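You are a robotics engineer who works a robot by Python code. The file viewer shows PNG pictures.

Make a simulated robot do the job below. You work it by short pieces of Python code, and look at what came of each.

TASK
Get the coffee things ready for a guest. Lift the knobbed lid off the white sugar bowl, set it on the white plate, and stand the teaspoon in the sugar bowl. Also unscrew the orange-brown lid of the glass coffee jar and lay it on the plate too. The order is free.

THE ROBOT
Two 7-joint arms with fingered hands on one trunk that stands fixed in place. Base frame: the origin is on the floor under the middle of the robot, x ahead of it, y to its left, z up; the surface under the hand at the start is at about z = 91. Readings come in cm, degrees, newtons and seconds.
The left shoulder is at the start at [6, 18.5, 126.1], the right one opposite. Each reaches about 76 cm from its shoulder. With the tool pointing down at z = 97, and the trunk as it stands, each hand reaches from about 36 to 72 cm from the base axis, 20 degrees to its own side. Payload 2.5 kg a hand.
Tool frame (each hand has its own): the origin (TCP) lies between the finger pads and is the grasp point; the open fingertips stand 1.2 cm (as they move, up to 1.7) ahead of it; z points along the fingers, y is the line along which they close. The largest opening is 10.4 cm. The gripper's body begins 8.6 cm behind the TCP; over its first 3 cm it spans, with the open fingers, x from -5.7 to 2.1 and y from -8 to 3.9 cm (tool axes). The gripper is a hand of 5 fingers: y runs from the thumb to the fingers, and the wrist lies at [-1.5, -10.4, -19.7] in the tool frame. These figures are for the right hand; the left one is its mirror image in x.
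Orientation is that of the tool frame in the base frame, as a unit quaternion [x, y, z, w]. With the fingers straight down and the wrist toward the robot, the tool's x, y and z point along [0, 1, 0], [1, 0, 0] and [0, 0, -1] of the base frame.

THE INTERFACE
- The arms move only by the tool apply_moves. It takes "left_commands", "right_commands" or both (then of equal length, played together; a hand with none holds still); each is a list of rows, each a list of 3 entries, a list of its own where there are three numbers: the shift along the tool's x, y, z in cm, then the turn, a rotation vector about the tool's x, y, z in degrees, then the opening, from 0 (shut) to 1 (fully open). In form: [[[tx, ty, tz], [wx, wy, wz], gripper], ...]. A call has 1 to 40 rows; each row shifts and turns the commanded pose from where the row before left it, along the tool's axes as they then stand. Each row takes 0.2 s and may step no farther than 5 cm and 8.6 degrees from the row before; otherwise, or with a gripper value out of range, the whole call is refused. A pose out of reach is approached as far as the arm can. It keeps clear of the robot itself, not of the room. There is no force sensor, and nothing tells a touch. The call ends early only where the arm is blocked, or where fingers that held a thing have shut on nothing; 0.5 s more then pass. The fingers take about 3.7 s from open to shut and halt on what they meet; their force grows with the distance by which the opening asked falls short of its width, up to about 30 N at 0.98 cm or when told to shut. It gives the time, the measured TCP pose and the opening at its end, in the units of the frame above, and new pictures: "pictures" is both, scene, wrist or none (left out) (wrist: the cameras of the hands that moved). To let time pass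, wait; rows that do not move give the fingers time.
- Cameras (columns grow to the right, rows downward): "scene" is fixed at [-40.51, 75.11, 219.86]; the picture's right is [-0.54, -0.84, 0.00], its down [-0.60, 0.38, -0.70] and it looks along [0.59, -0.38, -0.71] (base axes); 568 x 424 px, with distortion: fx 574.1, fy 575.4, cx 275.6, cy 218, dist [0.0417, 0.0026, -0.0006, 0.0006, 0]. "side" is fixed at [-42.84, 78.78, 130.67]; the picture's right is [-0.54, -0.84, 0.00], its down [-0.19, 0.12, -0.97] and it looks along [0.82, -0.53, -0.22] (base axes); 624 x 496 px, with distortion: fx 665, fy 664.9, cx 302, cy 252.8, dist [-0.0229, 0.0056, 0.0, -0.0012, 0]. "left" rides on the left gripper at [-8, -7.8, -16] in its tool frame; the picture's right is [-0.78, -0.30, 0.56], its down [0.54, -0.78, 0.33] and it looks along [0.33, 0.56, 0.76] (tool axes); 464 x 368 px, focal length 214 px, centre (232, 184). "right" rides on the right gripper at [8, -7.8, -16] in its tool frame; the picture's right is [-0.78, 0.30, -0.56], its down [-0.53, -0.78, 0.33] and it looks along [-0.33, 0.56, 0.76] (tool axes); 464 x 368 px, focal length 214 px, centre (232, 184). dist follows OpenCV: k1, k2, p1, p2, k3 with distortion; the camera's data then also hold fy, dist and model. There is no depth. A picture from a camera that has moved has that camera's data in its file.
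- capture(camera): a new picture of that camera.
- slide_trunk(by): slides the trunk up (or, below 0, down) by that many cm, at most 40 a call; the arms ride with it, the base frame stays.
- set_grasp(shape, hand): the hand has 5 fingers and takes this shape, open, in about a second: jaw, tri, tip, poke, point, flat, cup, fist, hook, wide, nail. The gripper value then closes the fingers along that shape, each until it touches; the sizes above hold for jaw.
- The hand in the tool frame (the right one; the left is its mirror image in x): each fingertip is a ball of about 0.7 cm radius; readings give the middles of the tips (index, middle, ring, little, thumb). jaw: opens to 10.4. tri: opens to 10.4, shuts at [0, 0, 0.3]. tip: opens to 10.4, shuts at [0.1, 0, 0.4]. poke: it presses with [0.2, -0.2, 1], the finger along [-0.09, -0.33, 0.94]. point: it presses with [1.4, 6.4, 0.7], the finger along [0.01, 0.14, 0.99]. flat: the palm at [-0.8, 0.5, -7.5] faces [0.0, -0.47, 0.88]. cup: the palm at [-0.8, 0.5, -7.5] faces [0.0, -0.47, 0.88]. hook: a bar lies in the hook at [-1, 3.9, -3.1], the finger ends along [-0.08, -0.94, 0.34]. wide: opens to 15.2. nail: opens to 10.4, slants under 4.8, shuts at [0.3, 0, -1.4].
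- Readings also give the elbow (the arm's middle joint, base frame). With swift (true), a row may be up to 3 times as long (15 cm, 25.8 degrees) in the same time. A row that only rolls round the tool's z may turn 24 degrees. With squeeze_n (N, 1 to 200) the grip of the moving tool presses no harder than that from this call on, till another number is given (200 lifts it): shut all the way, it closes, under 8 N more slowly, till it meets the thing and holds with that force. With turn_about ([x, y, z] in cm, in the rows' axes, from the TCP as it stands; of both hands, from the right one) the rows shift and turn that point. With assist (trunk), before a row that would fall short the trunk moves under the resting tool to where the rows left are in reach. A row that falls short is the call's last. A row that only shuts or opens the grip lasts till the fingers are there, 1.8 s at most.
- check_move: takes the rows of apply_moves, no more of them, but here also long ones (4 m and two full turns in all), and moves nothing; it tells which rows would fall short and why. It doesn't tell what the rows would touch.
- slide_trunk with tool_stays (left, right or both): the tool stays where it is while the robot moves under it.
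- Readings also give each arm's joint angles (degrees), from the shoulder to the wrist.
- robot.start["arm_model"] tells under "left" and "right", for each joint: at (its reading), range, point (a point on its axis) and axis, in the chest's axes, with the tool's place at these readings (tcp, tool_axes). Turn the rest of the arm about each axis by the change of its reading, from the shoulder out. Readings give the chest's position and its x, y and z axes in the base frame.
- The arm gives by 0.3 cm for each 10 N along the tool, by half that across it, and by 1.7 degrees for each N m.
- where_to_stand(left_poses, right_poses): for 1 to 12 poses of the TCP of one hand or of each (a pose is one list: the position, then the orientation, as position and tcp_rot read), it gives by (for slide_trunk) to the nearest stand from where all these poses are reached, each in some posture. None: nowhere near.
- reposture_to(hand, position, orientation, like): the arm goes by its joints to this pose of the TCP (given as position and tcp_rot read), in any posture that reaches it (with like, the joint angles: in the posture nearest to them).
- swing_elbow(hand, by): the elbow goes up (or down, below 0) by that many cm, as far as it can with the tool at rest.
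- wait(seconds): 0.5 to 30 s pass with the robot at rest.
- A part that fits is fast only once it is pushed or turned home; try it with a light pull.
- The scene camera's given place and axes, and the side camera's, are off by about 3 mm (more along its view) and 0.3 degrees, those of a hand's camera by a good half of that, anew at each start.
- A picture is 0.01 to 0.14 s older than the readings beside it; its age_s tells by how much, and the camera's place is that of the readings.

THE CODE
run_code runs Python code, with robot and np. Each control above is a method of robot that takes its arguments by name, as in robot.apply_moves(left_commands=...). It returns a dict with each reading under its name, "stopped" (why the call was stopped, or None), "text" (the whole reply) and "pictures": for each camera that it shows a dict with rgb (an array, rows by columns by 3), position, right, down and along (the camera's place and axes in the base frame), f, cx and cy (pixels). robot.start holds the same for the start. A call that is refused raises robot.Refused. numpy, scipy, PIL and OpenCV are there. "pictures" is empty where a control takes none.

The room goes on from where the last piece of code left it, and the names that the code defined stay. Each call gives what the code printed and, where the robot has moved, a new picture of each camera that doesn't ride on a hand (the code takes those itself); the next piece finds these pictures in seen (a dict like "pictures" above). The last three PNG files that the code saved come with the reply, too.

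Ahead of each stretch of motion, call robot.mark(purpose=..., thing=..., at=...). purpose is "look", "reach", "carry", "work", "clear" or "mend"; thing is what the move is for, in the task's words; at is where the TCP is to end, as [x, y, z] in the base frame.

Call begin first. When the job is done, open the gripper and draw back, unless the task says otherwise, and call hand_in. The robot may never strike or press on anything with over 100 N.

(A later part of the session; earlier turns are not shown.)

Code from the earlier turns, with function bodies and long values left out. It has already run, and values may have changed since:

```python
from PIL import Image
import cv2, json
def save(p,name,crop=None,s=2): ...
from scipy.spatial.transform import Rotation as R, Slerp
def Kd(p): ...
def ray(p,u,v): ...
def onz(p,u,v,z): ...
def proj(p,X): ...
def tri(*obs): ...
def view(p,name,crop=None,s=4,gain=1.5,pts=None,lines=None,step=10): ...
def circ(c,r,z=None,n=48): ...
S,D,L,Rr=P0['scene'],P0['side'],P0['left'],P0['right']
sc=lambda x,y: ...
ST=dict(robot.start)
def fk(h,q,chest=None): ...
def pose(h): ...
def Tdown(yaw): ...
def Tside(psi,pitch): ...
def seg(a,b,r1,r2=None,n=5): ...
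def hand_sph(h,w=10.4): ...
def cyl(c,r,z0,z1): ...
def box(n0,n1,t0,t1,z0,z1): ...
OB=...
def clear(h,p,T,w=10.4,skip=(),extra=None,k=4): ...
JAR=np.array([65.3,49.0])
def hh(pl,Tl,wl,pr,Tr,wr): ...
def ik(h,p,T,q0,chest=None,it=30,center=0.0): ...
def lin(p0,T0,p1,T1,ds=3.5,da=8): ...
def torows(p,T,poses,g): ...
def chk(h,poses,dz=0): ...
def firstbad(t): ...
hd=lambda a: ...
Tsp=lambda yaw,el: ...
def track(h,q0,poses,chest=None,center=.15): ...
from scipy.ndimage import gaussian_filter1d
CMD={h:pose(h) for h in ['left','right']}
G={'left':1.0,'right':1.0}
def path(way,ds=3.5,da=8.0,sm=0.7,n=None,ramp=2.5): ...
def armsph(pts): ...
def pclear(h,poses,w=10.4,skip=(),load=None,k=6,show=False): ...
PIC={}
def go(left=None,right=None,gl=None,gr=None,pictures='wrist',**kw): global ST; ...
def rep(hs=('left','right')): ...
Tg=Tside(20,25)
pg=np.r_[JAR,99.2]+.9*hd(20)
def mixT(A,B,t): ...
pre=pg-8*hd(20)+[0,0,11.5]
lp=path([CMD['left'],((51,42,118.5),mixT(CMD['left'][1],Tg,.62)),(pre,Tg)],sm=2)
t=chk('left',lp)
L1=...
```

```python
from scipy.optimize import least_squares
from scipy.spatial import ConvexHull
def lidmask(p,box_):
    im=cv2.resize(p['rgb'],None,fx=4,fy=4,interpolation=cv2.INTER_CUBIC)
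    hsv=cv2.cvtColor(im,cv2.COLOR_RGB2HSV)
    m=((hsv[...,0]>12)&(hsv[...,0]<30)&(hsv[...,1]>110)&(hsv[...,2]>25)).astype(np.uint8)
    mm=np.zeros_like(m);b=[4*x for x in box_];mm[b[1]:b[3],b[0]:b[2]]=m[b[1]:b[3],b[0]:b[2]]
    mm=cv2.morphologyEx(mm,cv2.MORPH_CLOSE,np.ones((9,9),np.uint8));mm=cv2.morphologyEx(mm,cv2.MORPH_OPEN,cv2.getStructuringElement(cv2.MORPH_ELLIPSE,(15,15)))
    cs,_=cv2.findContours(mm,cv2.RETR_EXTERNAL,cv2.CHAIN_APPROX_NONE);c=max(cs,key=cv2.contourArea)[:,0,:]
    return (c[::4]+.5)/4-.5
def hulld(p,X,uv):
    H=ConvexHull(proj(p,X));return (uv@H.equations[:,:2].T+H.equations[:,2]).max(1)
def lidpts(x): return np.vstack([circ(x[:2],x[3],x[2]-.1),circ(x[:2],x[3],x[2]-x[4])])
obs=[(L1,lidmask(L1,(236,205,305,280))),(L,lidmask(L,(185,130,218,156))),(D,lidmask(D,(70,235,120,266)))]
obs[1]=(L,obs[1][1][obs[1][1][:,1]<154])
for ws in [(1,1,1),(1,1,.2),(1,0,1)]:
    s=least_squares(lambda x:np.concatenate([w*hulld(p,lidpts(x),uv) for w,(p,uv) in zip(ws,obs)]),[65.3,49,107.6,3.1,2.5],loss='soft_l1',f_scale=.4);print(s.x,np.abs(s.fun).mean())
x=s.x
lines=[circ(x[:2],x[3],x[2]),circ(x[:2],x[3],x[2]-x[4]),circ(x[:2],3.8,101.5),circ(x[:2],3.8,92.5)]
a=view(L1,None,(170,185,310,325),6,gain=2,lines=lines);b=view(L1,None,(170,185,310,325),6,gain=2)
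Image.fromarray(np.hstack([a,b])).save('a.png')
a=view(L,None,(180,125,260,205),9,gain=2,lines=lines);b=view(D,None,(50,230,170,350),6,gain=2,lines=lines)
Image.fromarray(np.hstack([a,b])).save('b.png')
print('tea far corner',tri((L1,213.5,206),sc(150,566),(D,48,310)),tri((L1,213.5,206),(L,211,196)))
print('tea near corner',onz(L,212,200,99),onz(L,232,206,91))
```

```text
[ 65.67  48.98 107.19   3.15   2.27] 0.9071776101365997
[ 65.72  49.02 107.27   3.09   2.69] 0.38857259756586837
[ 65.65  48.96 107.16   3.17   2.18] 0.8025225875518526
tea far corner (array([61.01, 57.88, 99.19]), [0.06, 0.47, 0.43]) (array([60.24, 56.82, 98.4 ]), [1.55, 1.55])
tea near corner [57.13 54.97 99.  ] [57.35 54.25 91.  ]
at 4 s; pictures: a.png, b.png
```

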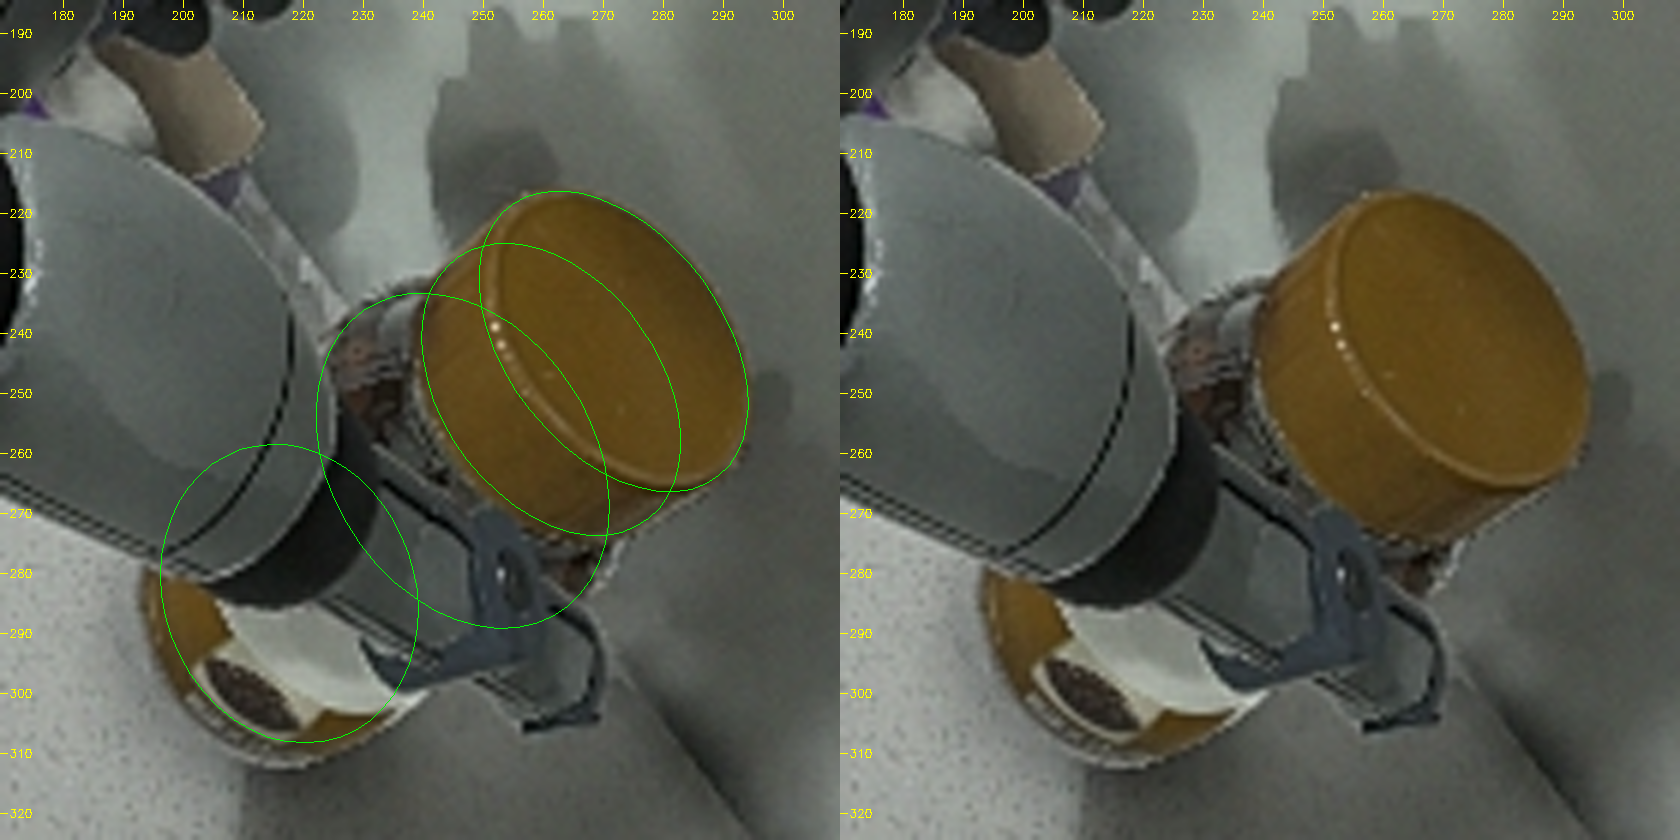

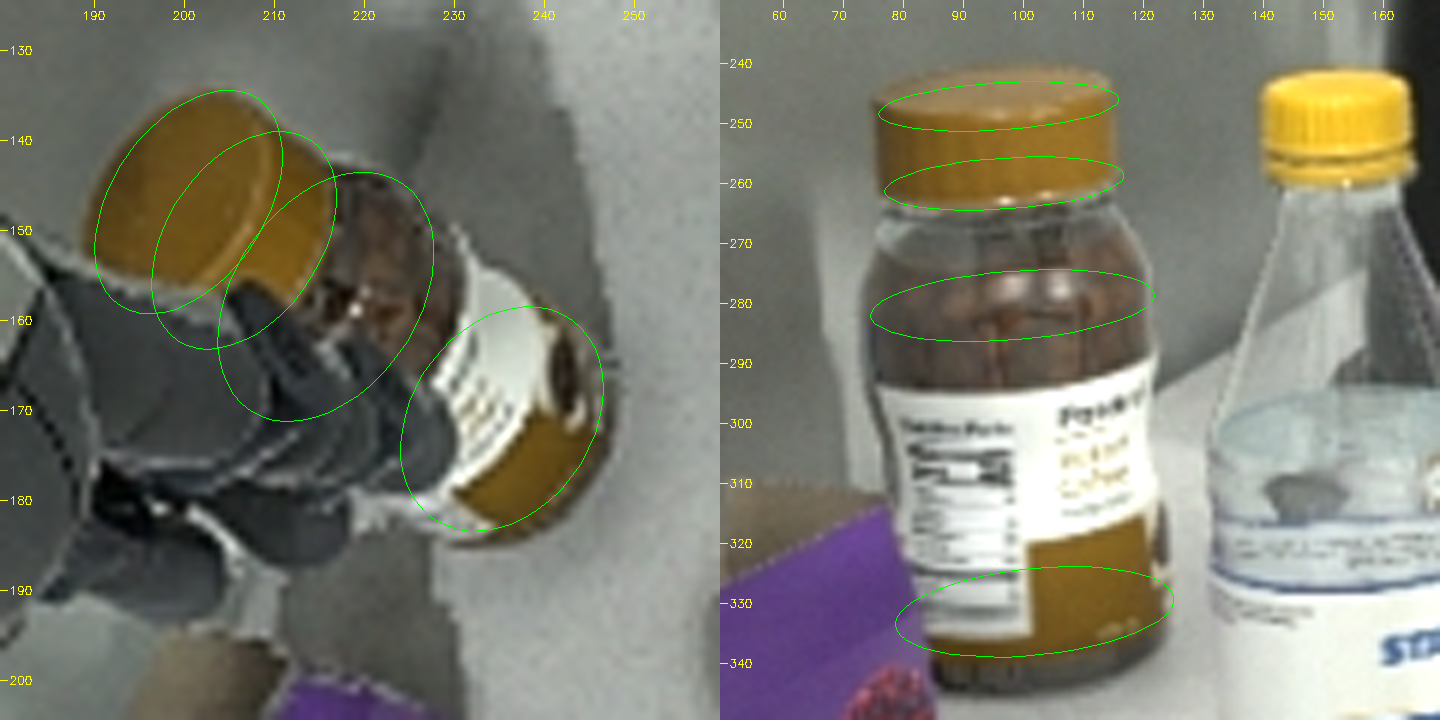

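```python
def rebase(h,a=.6):
    p,T=pose(h);x,M,_,_=fk(h,ST[h+'_joint angles'])
    print('fk-meas',x-p,np.degrees(R.from_matrix(M@T.T).as_rotvec()))
    CMD[h]=(CMD[h][0]+a*(p-CMD[h][0]),mixT(CMD[h][1],T,a))
rebase('left')
JAR=np.array([65.55,48.95])
OB['jar']=cyl(JAR,3.85,91,103.5);OB['jarlid']=cyl(JAR,3.15,91,107.5)
Tg=Tside(20,25);pg=np.r_[JAR,98.9]+.8*hd(20)
lp=path([CMD['left'],(pg-1.8*hd(20)+[0,0,4.5],Tg),(pg,Tg)],ds=2,sm=1.2)
pclear('left',lp,w=9.5,show=True,k=8)
t=chk('left',lp);print(t)
```

```text
fk-meas [-0.11  0.09 -0.07] [-0.05  0.06 -0.08]
0 [ 59.29  46.75 110.11] [ 35.  31. -11.  83. -27. -77. 133.] 0.02 [ 21.01  32.06 108.06]
1 [ 60.23  47.08 108.92] [ 36.  28.  -9.  79. -30. -74. 133.] 0.02 [ 21.59  31.01 107.8 ]
2 [ 61.4   47.49 107.44] [ 37.  26.  -7.  73. -33. -69. 134.] 0.01 [ 22.37  29.97 107.8 ]
3 [ 62.56  47.89 105.94] [ 39.  23.  -6.  66. -36. -65. 136.] 0.01 [ 23.24  29.05 108.05]
4 [ 63.66  48.28 104.4 ] [ 42.  21.  -5.  58. -40. -60. 139.] 0.01 [ 24.19  28.25 108.55]
5 [ 64.62  48.62 102.76] [ 44.  20.  -4.  50. -44. -55. 143.] 0.01 [ 25.18  27.58 109.27]
6 [ 65.44  48.91 101.03] [ 48.  19.  -4.  41. -49. -51. 148.] 0.02 [ 26.27  27.05 110.29]
7 [66.02 49.12 99.61] [ 52.  18.  -5.  31. -55. -47. 155.] 0.02 [ 27.39  26.65 111.63]
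8 [66.3  49.22 98.9 ] [ 55.  17.  -5.  23. -59. -45. 160.] 0.02 [ 28.21  26.42 112.8 ]
9 rows; end q [ 55.  17.  -5.  23. -59. -45. 160.] max err 0.02 [(0.7, 'tea', 'finger', 6), (0.8, 'jar', 'thumb', 7), (1.5, 'jarlid', 'thumb', 7), (1.7, 'knob', 'cuff', 8), (2.0, 'glass', 'arm/load', 2), (2.5, 'bowl', 'palm', 8), (2.7, 'dome', 'cuff', 8), (4.0, 'counter', 'finger', 8)]
every row is in reach
at 4 s; pictures: scene, side
```

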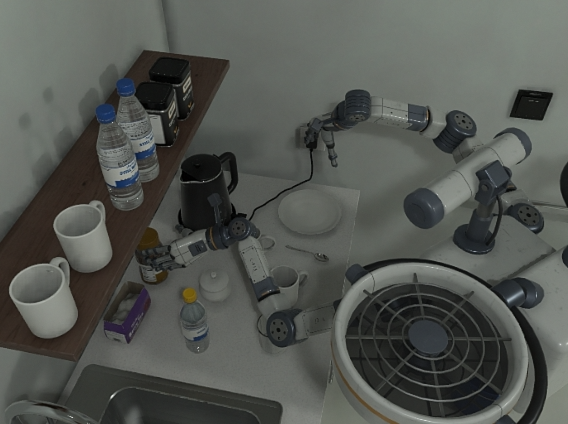

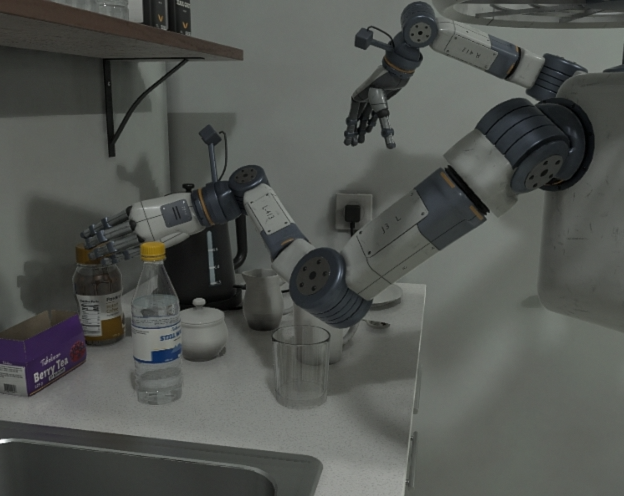

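```python
robot.mark(purpose='reach',thing='glass coffee jar',at=[float(v) for v in pg])
r=go(left=lp,gl=0.915)
L2=PIC['left']
def cap(c): return robot.capture(camera=c)['pictures'][c]
lines=[circ(JAR,3.12,107.4),circ(JAR,3.12,104.9),circ(JAR,3.85,101.5),circ(JAR,3.85,92.5)]
view(L2,'a.png',None,2.5,gain=2,lines=lines,step=20)
a=view(cap('scene'),None,(100,215,250,335),6,gain=2);b=view(cap('side'),None,(40,220,256,364),5,gain=2)
Image.fromarray(np.hstack([a,b])).save('b.png')
```

```text
left at [66.18 49.35 98.91] err [-0.12  0.13  0.01] rot err [ 0.03 -0.37 -0.22] w 9.63 
  q [54.6, 21.1, -21.7, 24.8, -43.8, -47.4, 162.8] elbow [27.77, 27.38, 112.91] 
  tips [[-0.54, 5.44, 0.34], [1.1, 5.54, 0.36], [2.62, 5.59, -0.01], [4.24, 5.35, -1.69], [0.02, -5.66, 0.29]]
clock 6.1 chest [-0.03, 0.01, 126.03]
at 6 s; pictures: scene, side, a.png, b.png
```

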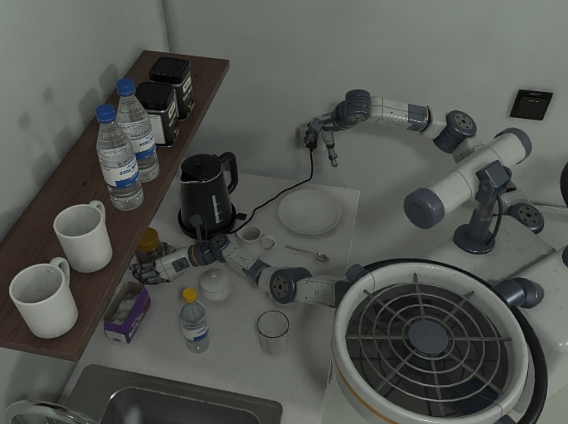

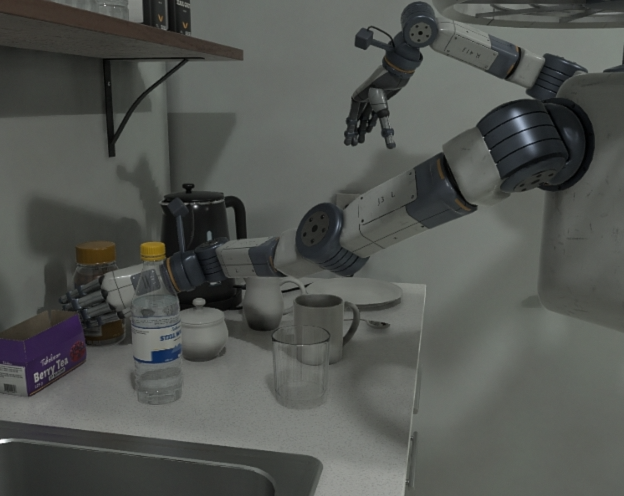

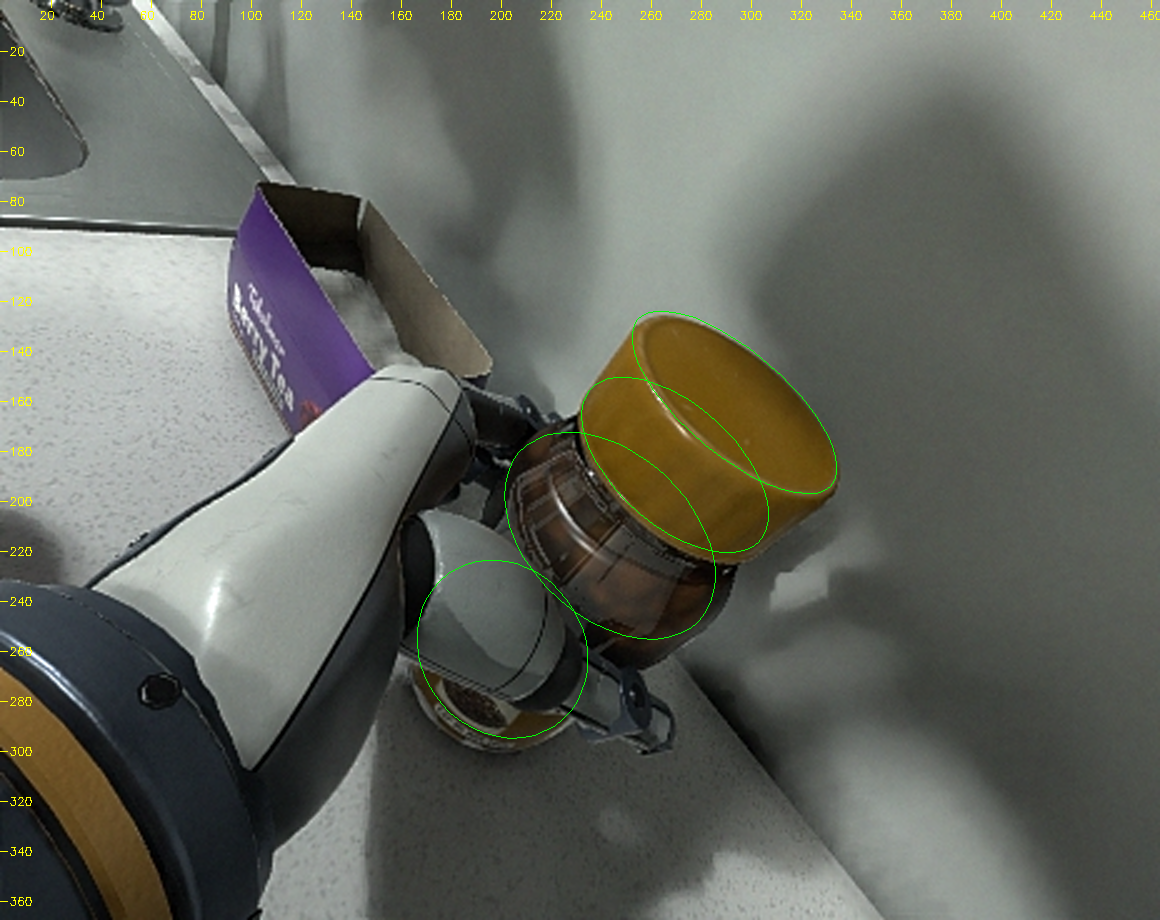

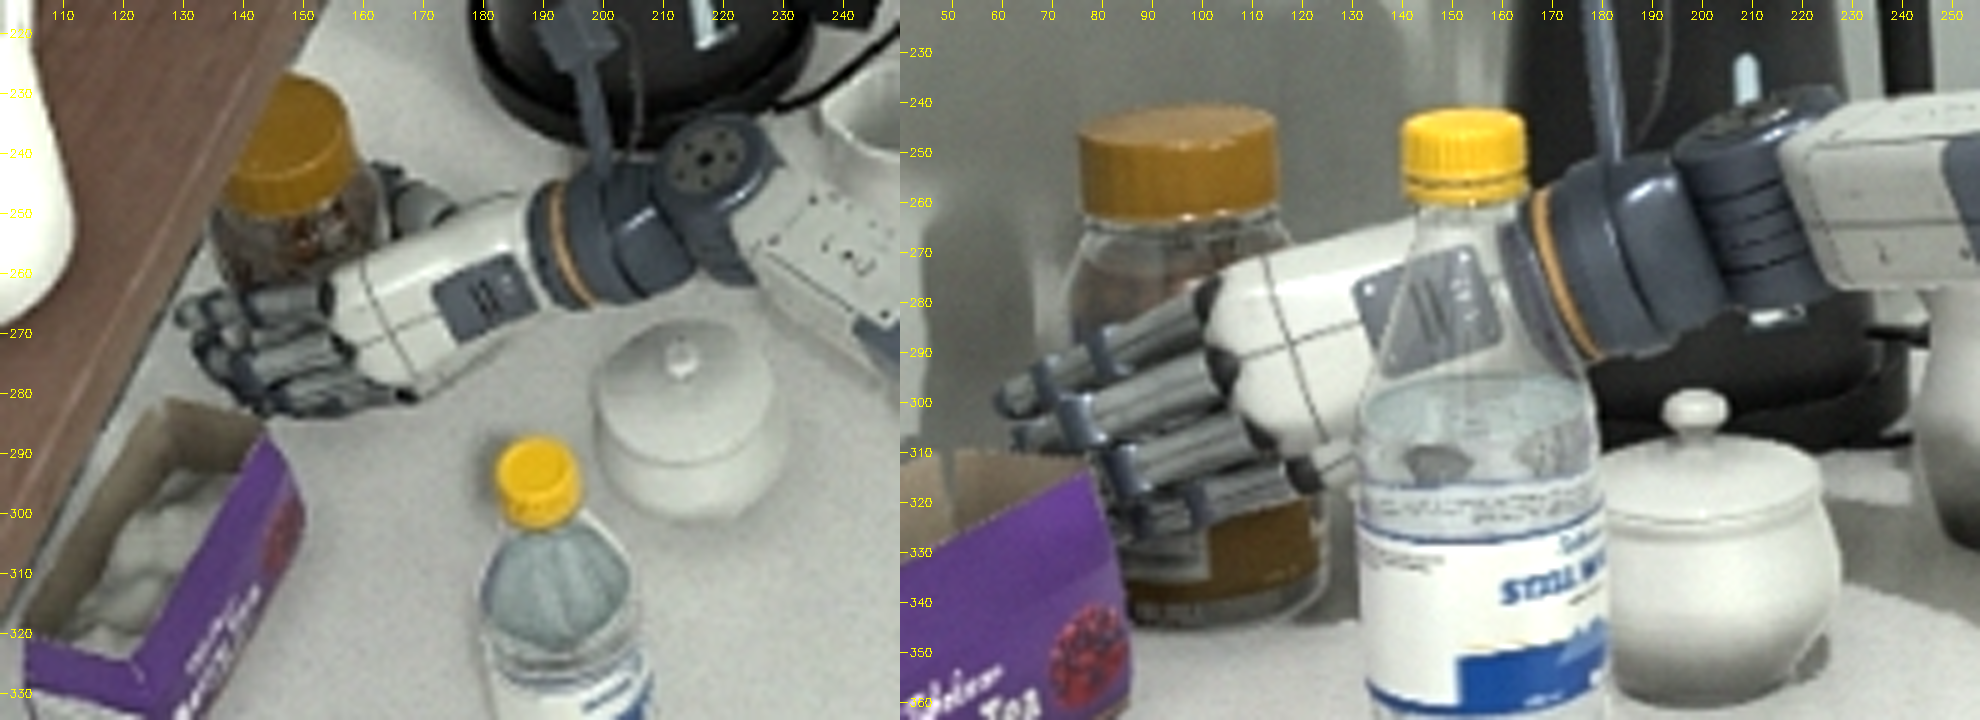

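```python
r=go(left=[CMD['left']],gl=0.0)
L3=PIC['left']
def fitlid(obs,x0,fix=None):
    s=least_squares(lambda x:np.concatenate([hulld(p,lidpts(np.r_[x,fix] if fix else x),uv) for p,uv in obs]),x0,loss='soft_l1',f_scale=.4);return s.x,np.abs(s.fun).mean()
o2=(L2,lidmask(L2,(225,115,345,230)))
print(fitlid([obs[0],obs[1],o2],[65.5,49,107.4,3.1,2.5]))
print(fitlid([o2],[65.5,49,107.4],[3.1,2.65]),fitlid([(L3,lidmask(L3,(215,105,355,240)))],[65.5,49,107.4],[3.1,2.65]))
a=view(L2,None,(150,100,350,320),4,gain=2,lines=lines,step=20);b=view(L3,None,(150,100,350,320),4,gain=2,lines=lines,step=20)
Image.fromarray(np.hstack([a,b])).save('a.png')
a=view(cap('scene'),None,(100,215,250,335),6,gain=2);b=view(cap('side'),None,(40,220,256,364),5,gain=2)
Image.fromarray(np.hstack([a,b])).save('b.png')
```

```text
left at [66.2  49.35 98.92] err [-0.1   0.13  0.02] rot err [ 0.   -0.22 -0.23] w 7.48 
  q [54.7, 21.0, -21.7, 24.6, -43.9, -47.3, 162.8] elbow [27.73, 27.63, 112.84] 
  tips [[-0.69, 4.63, 0.64], [1.14, 3.81, 0.34], [2.74, 3.96, 0.04], [4.21, 3.89, -1.06], [-0.12, -4.22, 0.3]]
clock 8.2 chest [-0.02, 0.0, 126.02]
(array([ 65.64,  48.86, 107.41,   3.14,   2.7 ]), np.float64(0.5648139398110164))
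(array([ 65.51,  48.65, 107.51]), np.float64(0.37866300431440447)) (array([ 65.47,  49.03, 107.53]), np.float64(0.46486655383199016))
at 8 s; pictures: scene, side, a.png, b.png
```

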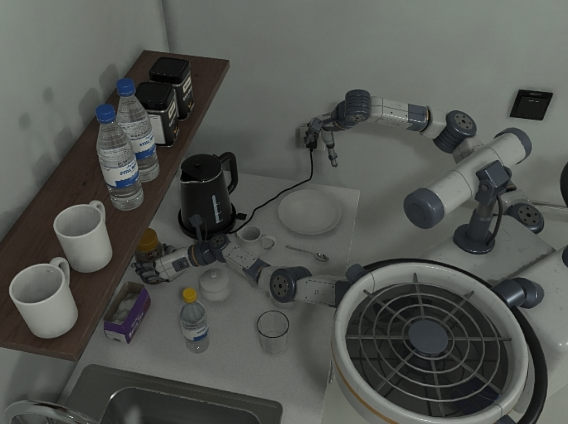

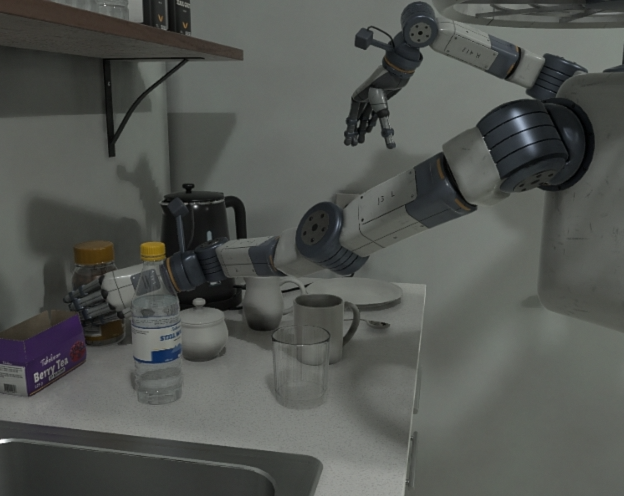

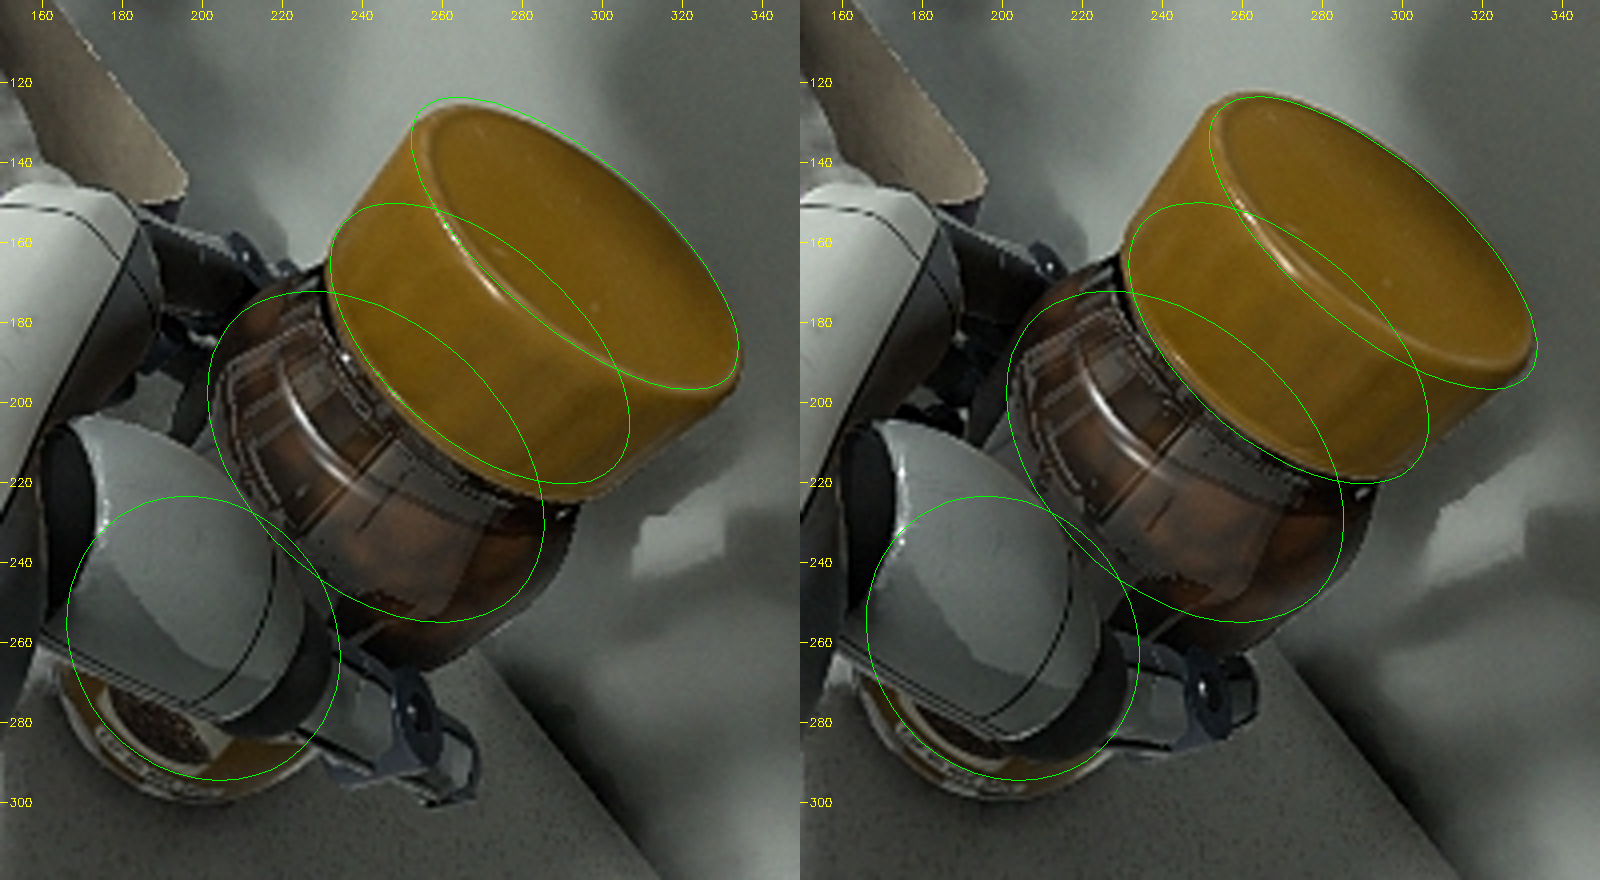

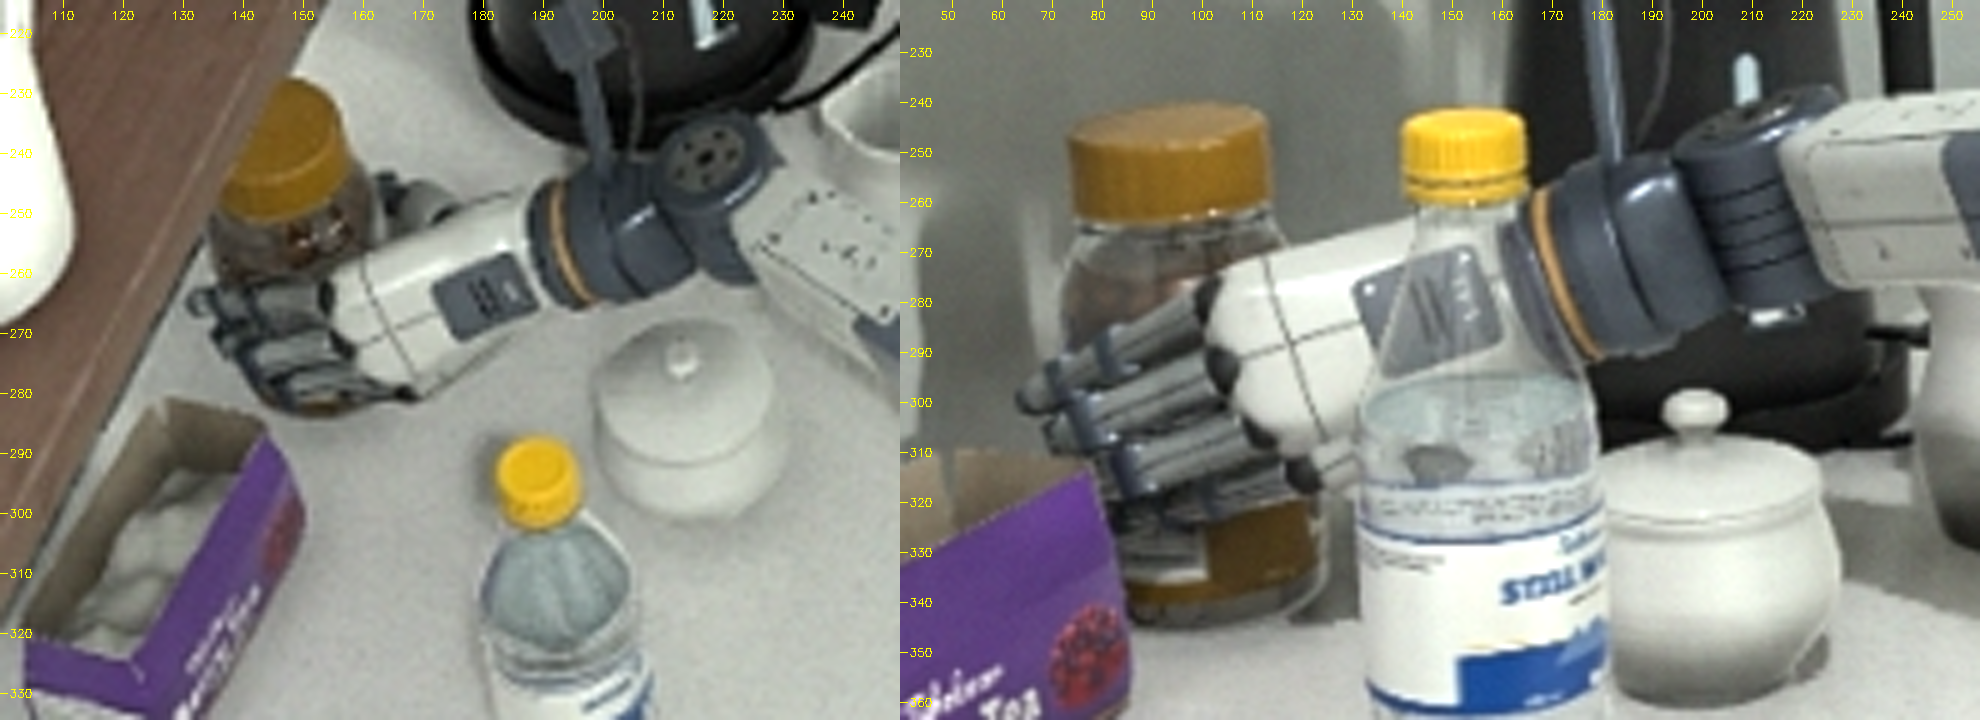

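```python
PG,TG=CMD['left'];pm,Tm=pose('left')
JAR0=np.array([65.55,48.8]);OBJ={k:OB.pop(k) for k in ['jar','jarlid']}
OB['spoon']=cyl((45,5.8),3,91,92.4)
jl=[list(TG.T@(np.array([65.55+2.9*np.cos(a),48.9+2.9*np.sin(a),z])-PG))+[1.0] for a in np.arange(0,6.28,.785) for z in (92,101.5,106.5)]
WK=np.array([42,1.]);psi=-25
pw=np.r_[WK,PG[2]+3.6]+.8*hd(psi);Tw=Tside(psi,25)
lp=path([CMD['left'],(PG+[0,0,4],TG),(PG+[-1.5,-2,12],TG),((59,36,114.5),Tside(8,25)),((51,17,114),Tside(-11,25)),(pw+[1,3,7],Tside(-23,25)),(pw,Tw)],sm=.8,ds=3.2)
pclear('left',lp,w=7.4,load=jl,show=True,k=10)
rp=path([CMD['right'],((47,-4,120),Tdown(-60)),((40,-8,117),Tdown(-120)),((39,-9,116),Tdown(-180)),((40,-8.5,116),Tdown(-210))],sm=2,da=8.4)
pclear('right',rp,show=True)
n=max(len(lp),len(rp));lp2=lp+[lp[-1]]*(n-len(lp));rp2=rp+[rp[-1]]*(n-len(rp))
print([hh(*a,7.4,*b,10.4)[0] for a,b in zip(lp2,rp2)])
def chk2(lp,rp):
    n=max(len(lp),len(rp));lp=lp+[lp[-1]]*(n-len(lp));rp=rp+[rp[-1]]*(n-len(rp))
    return robot.check_move(left_commands=torows(*CMD['left'],lp,G['left']),right_commands=torows(*CMD['right'],rp,G['right']))['text'].split('left fingertips')[0]
print(chk2(lp,rp))
```

```text
0 [ 66.27  49.18 100.17] [ 53.  22. -19.  30. -42. -50. 158.] 0.01 [ 27.43  27.86 112.42]
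1 [ 66.13  49.   102.71] [ 51.  23. -16.  40. -39. -54. 150.] 0.0 [ 26.67  28.48 111.71]
2 [ 65.72  48.44 105.83] [ 49.  23. -13.  50. -37. -60. 142.] 0.0 [ 26.1   28.81 111.13]
3 [ 65.07  47.49 108.79] [ 48.  23. -10.  59. -35. -65. 136.] 0.02 [ 25.72  28.79 110.63]
4 [ 63.98  45.6  111.06] [ 45.  22.  -7.  70. -34. -70. 129.] 0.02 [ 25.02  28.48 109.57]
5 [ 62.61  42.98 112.24] [ 41.  21.  -5.  80. -33. -73. 124.] 0.01 [ 23.96  27.85 108.08]
6 [ 61.2   40.26 113.13] [ 37.  19.  -4.  89. -33. -77. 119.] 0.01 [ 23.01  26.97 106.76]
7 [ 59.81  37.5  113.9 ] [ 34.  16.  -3.  97. -33. -79. 115.] 0.01 [ 22.2   25.91 105.66]
8 [ 58.46  34.64 114.33] [ 31.  14.  -4. 104. -33. -81. 111.] 0.0 [ 21.39  24.69 104.64]
9 [ 57.2   31.71 114.38] [ 29.  11.  -5. 110. -34. -83. 109.] 0.0 [ 20.49  23.35 103.69]
10 [ 55.96  28.78 114.31] [ 26.   8.  -6. 115. -35. -84. 107.] 0.0 [ 19.55  22.01 102.86]
11 [ 54.72  25.84 114.23] [ 24.   5.  -9. 119. -37. -85. 105.] 0.0 [ 18.6   20.69 102.17]
12 [ 53.48  22.9  114.15] [ 21.   3. -12. 123. -38. -86. 104.] 0.0 [ 17.65  19.43 101.61]
13 [ 52.23  19.97 114.04] [ 19.   1. -15. 126. -40. -87. 103.] 0.0 [ 16.67  18.24 101.15]
14 [ 50.92  17.08 113.73] [ 17.  -1. -20. 128. -42. -87. 102.] 0.0 [ 15.5   17.17 100.72]
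15 [ 49.51  14.3  113.05] [ 13.  -3. -24. 130. -45. -87. 103.] 0.0 [ 14.    16.31 100.26]
16 [ 48.05  11.6  112.18] [ 10.  -4. -29. 132. -48. -86. 105.] 0.0 [12.34 15.64 99.87]
17 [ 46.59   8.92 111.27] [  7.  -5. -34. 132. -52. -85. 106.] 0.0 [10.7  15.09 99.59]
18 [ 45.15   6.26 110.26] [  3.  -5. -39. 132. -55. -84. 109.] 0.0 [ 9.1  14.67 99.41]
19 [ 43.94   3.86 108.59] [ -0.  -5. -44. 130. -58. -82. 113.] 0.0 [ 7.41 14.67 99.26]
20 [ 43.25   2.2  105.96] [ -3.  -4. -46. 126. -61. -78. 119.] 0.0 [ 5.86 15.22 99.15]
21 [ 42.89   1.16 103.66] [ -5.  -3. -47. 122. -63. -75. 124.] 0.0 [ 4.89 15.66 99.12]
22 [ 42.73   0.66 102.5 ] [ -6.  -3. -47. 120. -64. -74. 126.] 0.0 [ 4.45 15.79 99.13]
23 rows; end q [ -6.  -3. -47. 120. -64. -74. 126.] max err 0.02 [(1.3, 'counter', 'arm/load', 0), (1.4, 'glass', 'arm/load', 7), (2.0, 'tea', 'finger', 0), (2.2, 'spoon', 'arm/load', 22), (2.6, 'knob', 'cuff', 0), (3.5, 'bowl', 'palm', 0), (3.9, 'dome', 'cuff', 0), (4.9, 'wall', 'arm/load', 0), (5.1, 'jug', 'arm/load', 13), (5.5, 'jugh', 'arm/load', 15)]
0 [ 53.25   0.95 123.46] [ 109.   11.  -81.   74. -109.   92. -116.] 0.01 [ 31.23 -21.94 135.16]
1 [ 52.52   0.37 123.05] [ 112.   12.  -85.   76. -107.   94. -108.] 0.01 [ 30.89 -21.94 136.05]
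2 [ 51.61  -0.35 122.55] [ 114.   11.  -89.   78. -105.   97.  -98.] 0.01 [ 30.55 -21.71 136.92]
3 [ 50.7   -1.07 122.05] [ 116.   10.  -92.   79. -103.  100.  -89.] 0.01 [ 30.23 -21.31 137.71]
4 [ 49.79  -1.78 121.55] [118.   9. -95.  80. -99. 102. -81.] 0.01 [ 29.94 -20.81 138.41]
5 [ 48.87  -2.49 121.05] [119.   8. -98.  80. -96. 105. -72.] 0.01 [ 29.66 -20.25 139.02]
6 [ 47.94  -3.17 120.57] [ 121.    7. -101.   79.  -92.  107.  -64.] 0.0 [ 29.41 -19.67 139.54]
7 [ 47.01  -3.82 120.1 ] [ 122.    5. -104.   78.  -87.  109.  -57.] 0.0 [ 29.17 -19.1  139.97]
8 [ 46.07  -4.45 119.65] [ 123.    4. -107.   77.  -82.  111.  -49.] 0.0 [ 28.97 -18.59 140.32]
9 [ 45.12  -5.04 119.21] [ 124.    3. -109.   77.  -77.  112.  -42.] 0.0 [ 28.79 -18.16 140.59]
10 [ 44.17  -5.61 118.79] [ 125.    3. -112.   76.  -72.  113.  -35.] 0.0 [ 28.66 -17.85 140.79]
11 [ 43.23  -6.15 118.38] [ 125.    2. -115.   75.  -66.  114.  -28.] 0.01 [ 28.53 -17.65 140.98]
12 [ 42.34  -6.67 117.99] [ 126.    2. -118.   74.  -60.  114.  -22.] 0.02 [ 28.36 -17.52 141.22]
13 [ 41.53  -7.14 117.63] [ 127.    2. -120.   74.  -55.  114.  -15.] 0.01 [ 28.28 -17.54 141.34]
14 [ 40.85  -7.55 117.31] [ 127.    2. -123.   73.  -50.  114.   -9.] 0.01 [ 28.29 -17.69 141.33]
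15 [ 40.33  -7.88 117.05] [ 126.    2. -124.   72.  -45.  114.   -2.] 0.02 [ 28.39 -17.95 141.19]
16 [ 39.96  -8.14 116.83] [ 126.    3. -126.   70.  -41.  114.    4.] 0.02 [ 28.56 -18.32 140.95]
17 [ 39.71  -8.33 116.66] [ 125.    4. -126.   69.  -38.  114.   11.] 0.01 [ 28.81 -18.89 140.57]
18 [ 39.53  -8.49 116.5 ] [ 124.    6. -125.   68.  -36.  114.   18.] 0.02 [ 29.13 -19.75 139.99]
19 [ 39.4   -8.62 116.37] [ 121.    9. -123.   67.  -35.  114.   27.] 0.02 [ 29.54 -20.96 139.13]
20 [ 39.32  -8.71 116.25] [ 119.   12. -119.   67.  -35.  114.   36.] 0.02 [ 29.91 -22.35 138.08]
21 [ 39.31  -8.77 116.16] [ 116.   15. -115.   67.  -35.  113.   45.] 0.01 [ 30.13 -23.71 137.09]
22 [ 39.37  -8.77 116.08] [ 115.   18. -112.   68.  -34.  111.   53.] 0.01 [ 30.17 -24.97 136.3 ]
23 [ 39.51  -8.72 116.04] [ 113.   20. -109.   69.  -34.  108.   61.] 0.01 [ 30.08 -26.16 135.69]
24 [ 39.71  -8.64 116.02] [ 112.   23. -108.   70.  -34.  105.   68.] 0.01 [ 29.87 -27.32 135.21]
25 [ 39.9   -8.55 116.  ] [ 112.   25. -106.   71.  -34.  102.   74.] 0.0 [ 29.64 -28.27 134.82]
26 [ 40.   -8.5 116. ] [ 111.   26. -105.   72.  -35.  101.   77.] 0.0 [ 29.54 -28.79 134.48]
27 rows; end q [ 111.   26. -105.   72.  -35.  101.   77.] max err 0.02 [(12.1, 'sidewall', 'cam', 22), (22.7, 'shelf', 'cam', 5), (23.3, 'plate', 'thumb', 20), (23.9, 'mugh', 'finger', 26), (24.1, 'kettle', 'finger', 0), (24.3, 'counter', 'thumb', 21)]
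[np.float64(31.1), np.float64(29.7), np.float64(27.9), np.float64(25.4), np.float64(22.3), np.float64(20.1), np.float64(18.5), np.float64(16.7), np.float64(15.5), np.float64(14.4), np.float64(11.9), np.float64(9.8), np.float64(8.3), np.float64(7.4), np.float64(7.4), np.float64(7.7), np.float64(7.6), np.float64(7.0), np.float64(5.7), np.float64(4.4), np.float64(2.9), np.float64(2.3), np.float64(2.7), np.float64(3.0), np.float64(3.4), np.float64(3.7), np.float64(3.8)]
every row is in reach
at 8 s; pictures: scene, side
```

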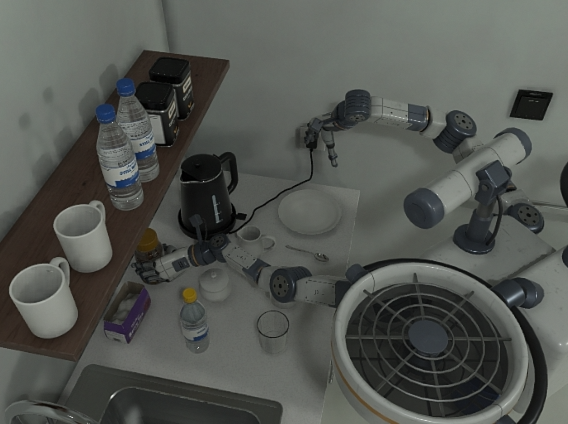

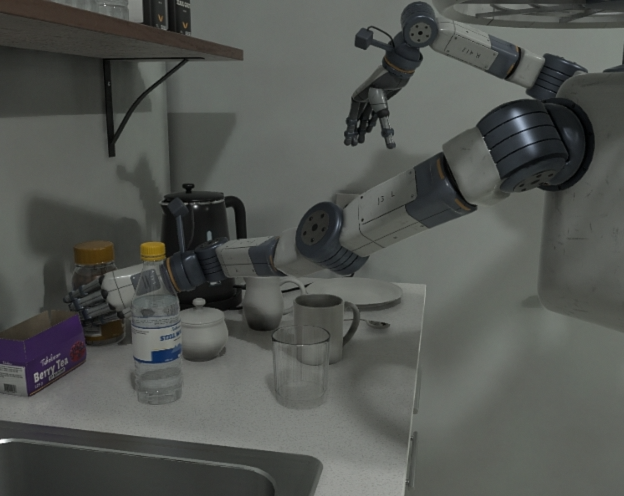

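```python
psi=-30
pw=np.r_[WK,PG[2]+3.6]+.8*hd(psi);Tw=Tside(psi,25)
rp=path([CMD['right'],((47,-4.5,120),Tdown(-60)),((40,-8.5,116.5),Tdown(-120)),((39,-9,115.5),Tdown(-180)),((40,-7.5,116),Tdown(-220))],sm=2,da=8.4)
CARRY=[(PG+[0,0,4],TG),(PG+[-1.5,-2,12],TG),((60,36,114),Tside(6,25)),((52,17,113.5),Tside(-15,25)),(pw+[1.2,3,7],Tside(-28,25))]
lp=path([CMD['left']]+CARRY+[(pw,Tw)],sm=.8,ds=3.2,n=len(rp)-2)
pclear('left',lp,w=7.4,load=jl,k=10)
t=chk2(lp,rp);print(t)
if t.startswith('every'):
    robot.mark(purpose='carry',thing='glass coffee jar',at=[float(v) for v in pw])
    r=go(left=lp,right=rp)
    L4,R4=PIC['left'],PIC['right']
    lines=[circ(WK,3.12,111.1),circ(WK,3.12,108.45),circ(WK,3.85,105.1),circ(WK,3.85,96.1)]
    a=view(L4,None,None,2,gain=2,lines=lines,step=20);b=view(R4,None,None,2,gain=2,lines=lines,step=20)
    Image.fromarray(np.hstack([a,b])).save('a.png')
```

```text
26 rows; end q [ -8.  -0. -45. 123. -59. -69. 122.] max err 0.02 [(1.1, 'counter', 'arm/load', 0), (1.5, 'glass', 'arm/load', 7), (2.0, 'tea', 'finger', 0), (2.2, 'spoon', 'arm/load', 25), (2.5, 'knob', 'cuff', 0), (3.4, 'bowl', 'palm', 0), (3.8, 'dome', 'cuff', 0), (4.6, 'jug', 'arm/load', 15), (4.8, 'wall', 'arm/load', 0), (4.9, 'jugh', 'arm/load', 17)]
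every row is in reach

left at [ 42.58   0.75 102.47] err [-0.11  0.15 -0.03] rot err [ 0.24 -0.04  0.06] w 7.12 
  q [11.9, 14.4, -62.1, 123.1, -48.9, -89.3, 137.5] elbow [12.38, 23.53, 100.29] 
  tips [[-0.48, 4.46, 0.63], [1.05, 3.95, 0.39], [2.74, 4.06, -0.01], [4.22, 4.11, -1.21], [0.02, -4.04, 0.36]]
right at [ 40.02  -7.59 115.88] err [ 0.02 -0.09 -0.12] rot err [-0.15  0.06  0.16] w 10.37 
  q [123.1, 24.0, -125.3, 75.6, -19.5, 88.8, 75.4] elbow [27.98, -28.02, 138.75] 
  tips [[0.57, 5.86, 0.29], [-1.14, 5.92, 0.43], [-2.87, 5.95, 0.05], [-4.24, 5.78, -1.88], [-0.09, -6.0, 0.17]]
clock 14.2 chest [0.0, 0.02, 126.02]
at 14 s; pictures: scene, side, a.png
```

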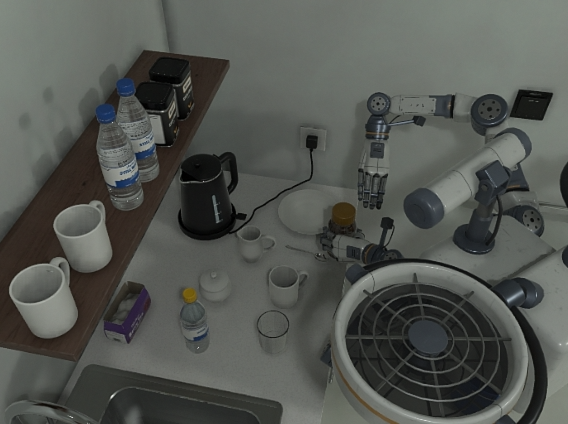

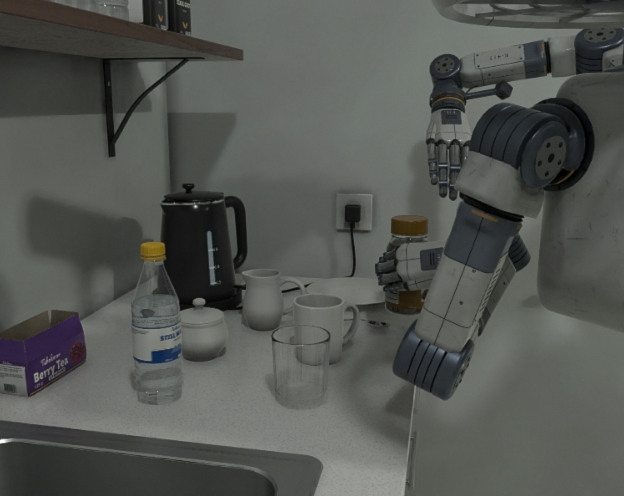

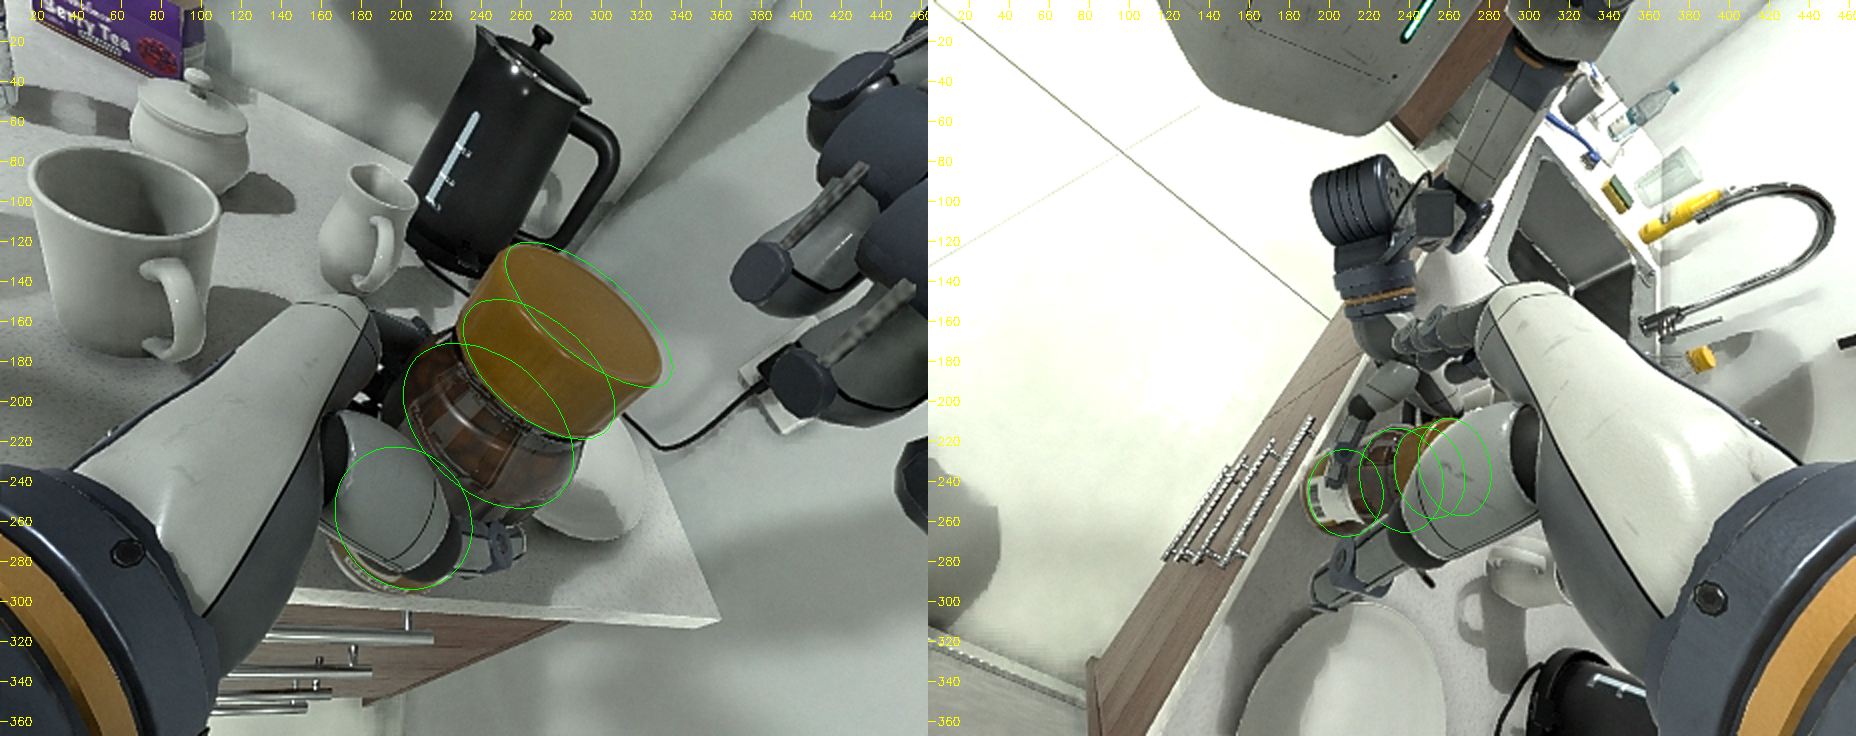

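```python
S4,D4=cap('scene'),cap('side')
def lidm(x,r=3.12,h=2.68):
    X=np.vstack([circ((0,0),r-.25,0),circ((0,0),r-.07,-.08),circ((0,0),r,-.28),circ((0,0),r,-h)])
    return R.from_rotvec(np.radians([x[3],x[4],0])).apply(X)+x[:3]
def fit2(ob,x0,r=3.12,h=2.68):
    s=least_squares(lambda x:np.concatenate([hulld(p,lidm(x,r,h),uv) for p,uv in ob]),x0,loss='soft_l1',f_scale=.4);return s.x,np.abs(s.fun).mean().round(2)
o3=(L3,lidmask(L3,(215,105,355,240)));o4=(L4,lidmask(L4,(215,105,355,240)))
print('L2',fit2([o2],[65.5,49,107.5,0,0]));print('L3',fit2([o3],[65.5,49,107.5,0,0]));f4=fit2([o4],[42,1,111,0,0]);print('L4',f4)
x=f4[0]
def lidlines(x,r=3.12,h=2.68):
    Rx=R.from_rotvec(np.radians([x[3],x[4],0]));return [Rx.apply(circ((0,0),rr,z))+x[:3] for rr,z in [(r-.1,-.1),(r,-h),(3.85,-6),(3.85,-15)]]
lines=lidlines(x)
a=view(L4,None,(150,100,350,310),4,gain=2,lines=lines,step=20)
for u,v in o4[1]: cv2.circle(a,(int((u-150+.5)*4),int((v-100+.5)*4)),1,(255,0,0),-1)
b=view(R4,None,(170,170,310,310),6,gain=2,lines=lines,step=20)
Image.fromarray(np.hstack([a,b])).save('a.png')
a=view(S4,None,(300,180,400,280),8,gain=2,lines=lines);b=view(D4,None,(350,170,490,330),5,gain=2,lines=lines)
Image.fromarray(np.hstack([a,b])).save('b.png')
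```

```text
L2 (array([ 65.53,  48.68, 107.52,  -0.76,   0.34]), np.float64(0.31))
L3 (array([ 65.45,  49.06, 107.57,  -2.17,  -0.08]), np.float64(0.2))
L4 (array([ 42.19,   1.26, 110.88,  -0.63,   0.75]), np.float64(0.6))
at 14 s; pictures: a.png, b.png
```

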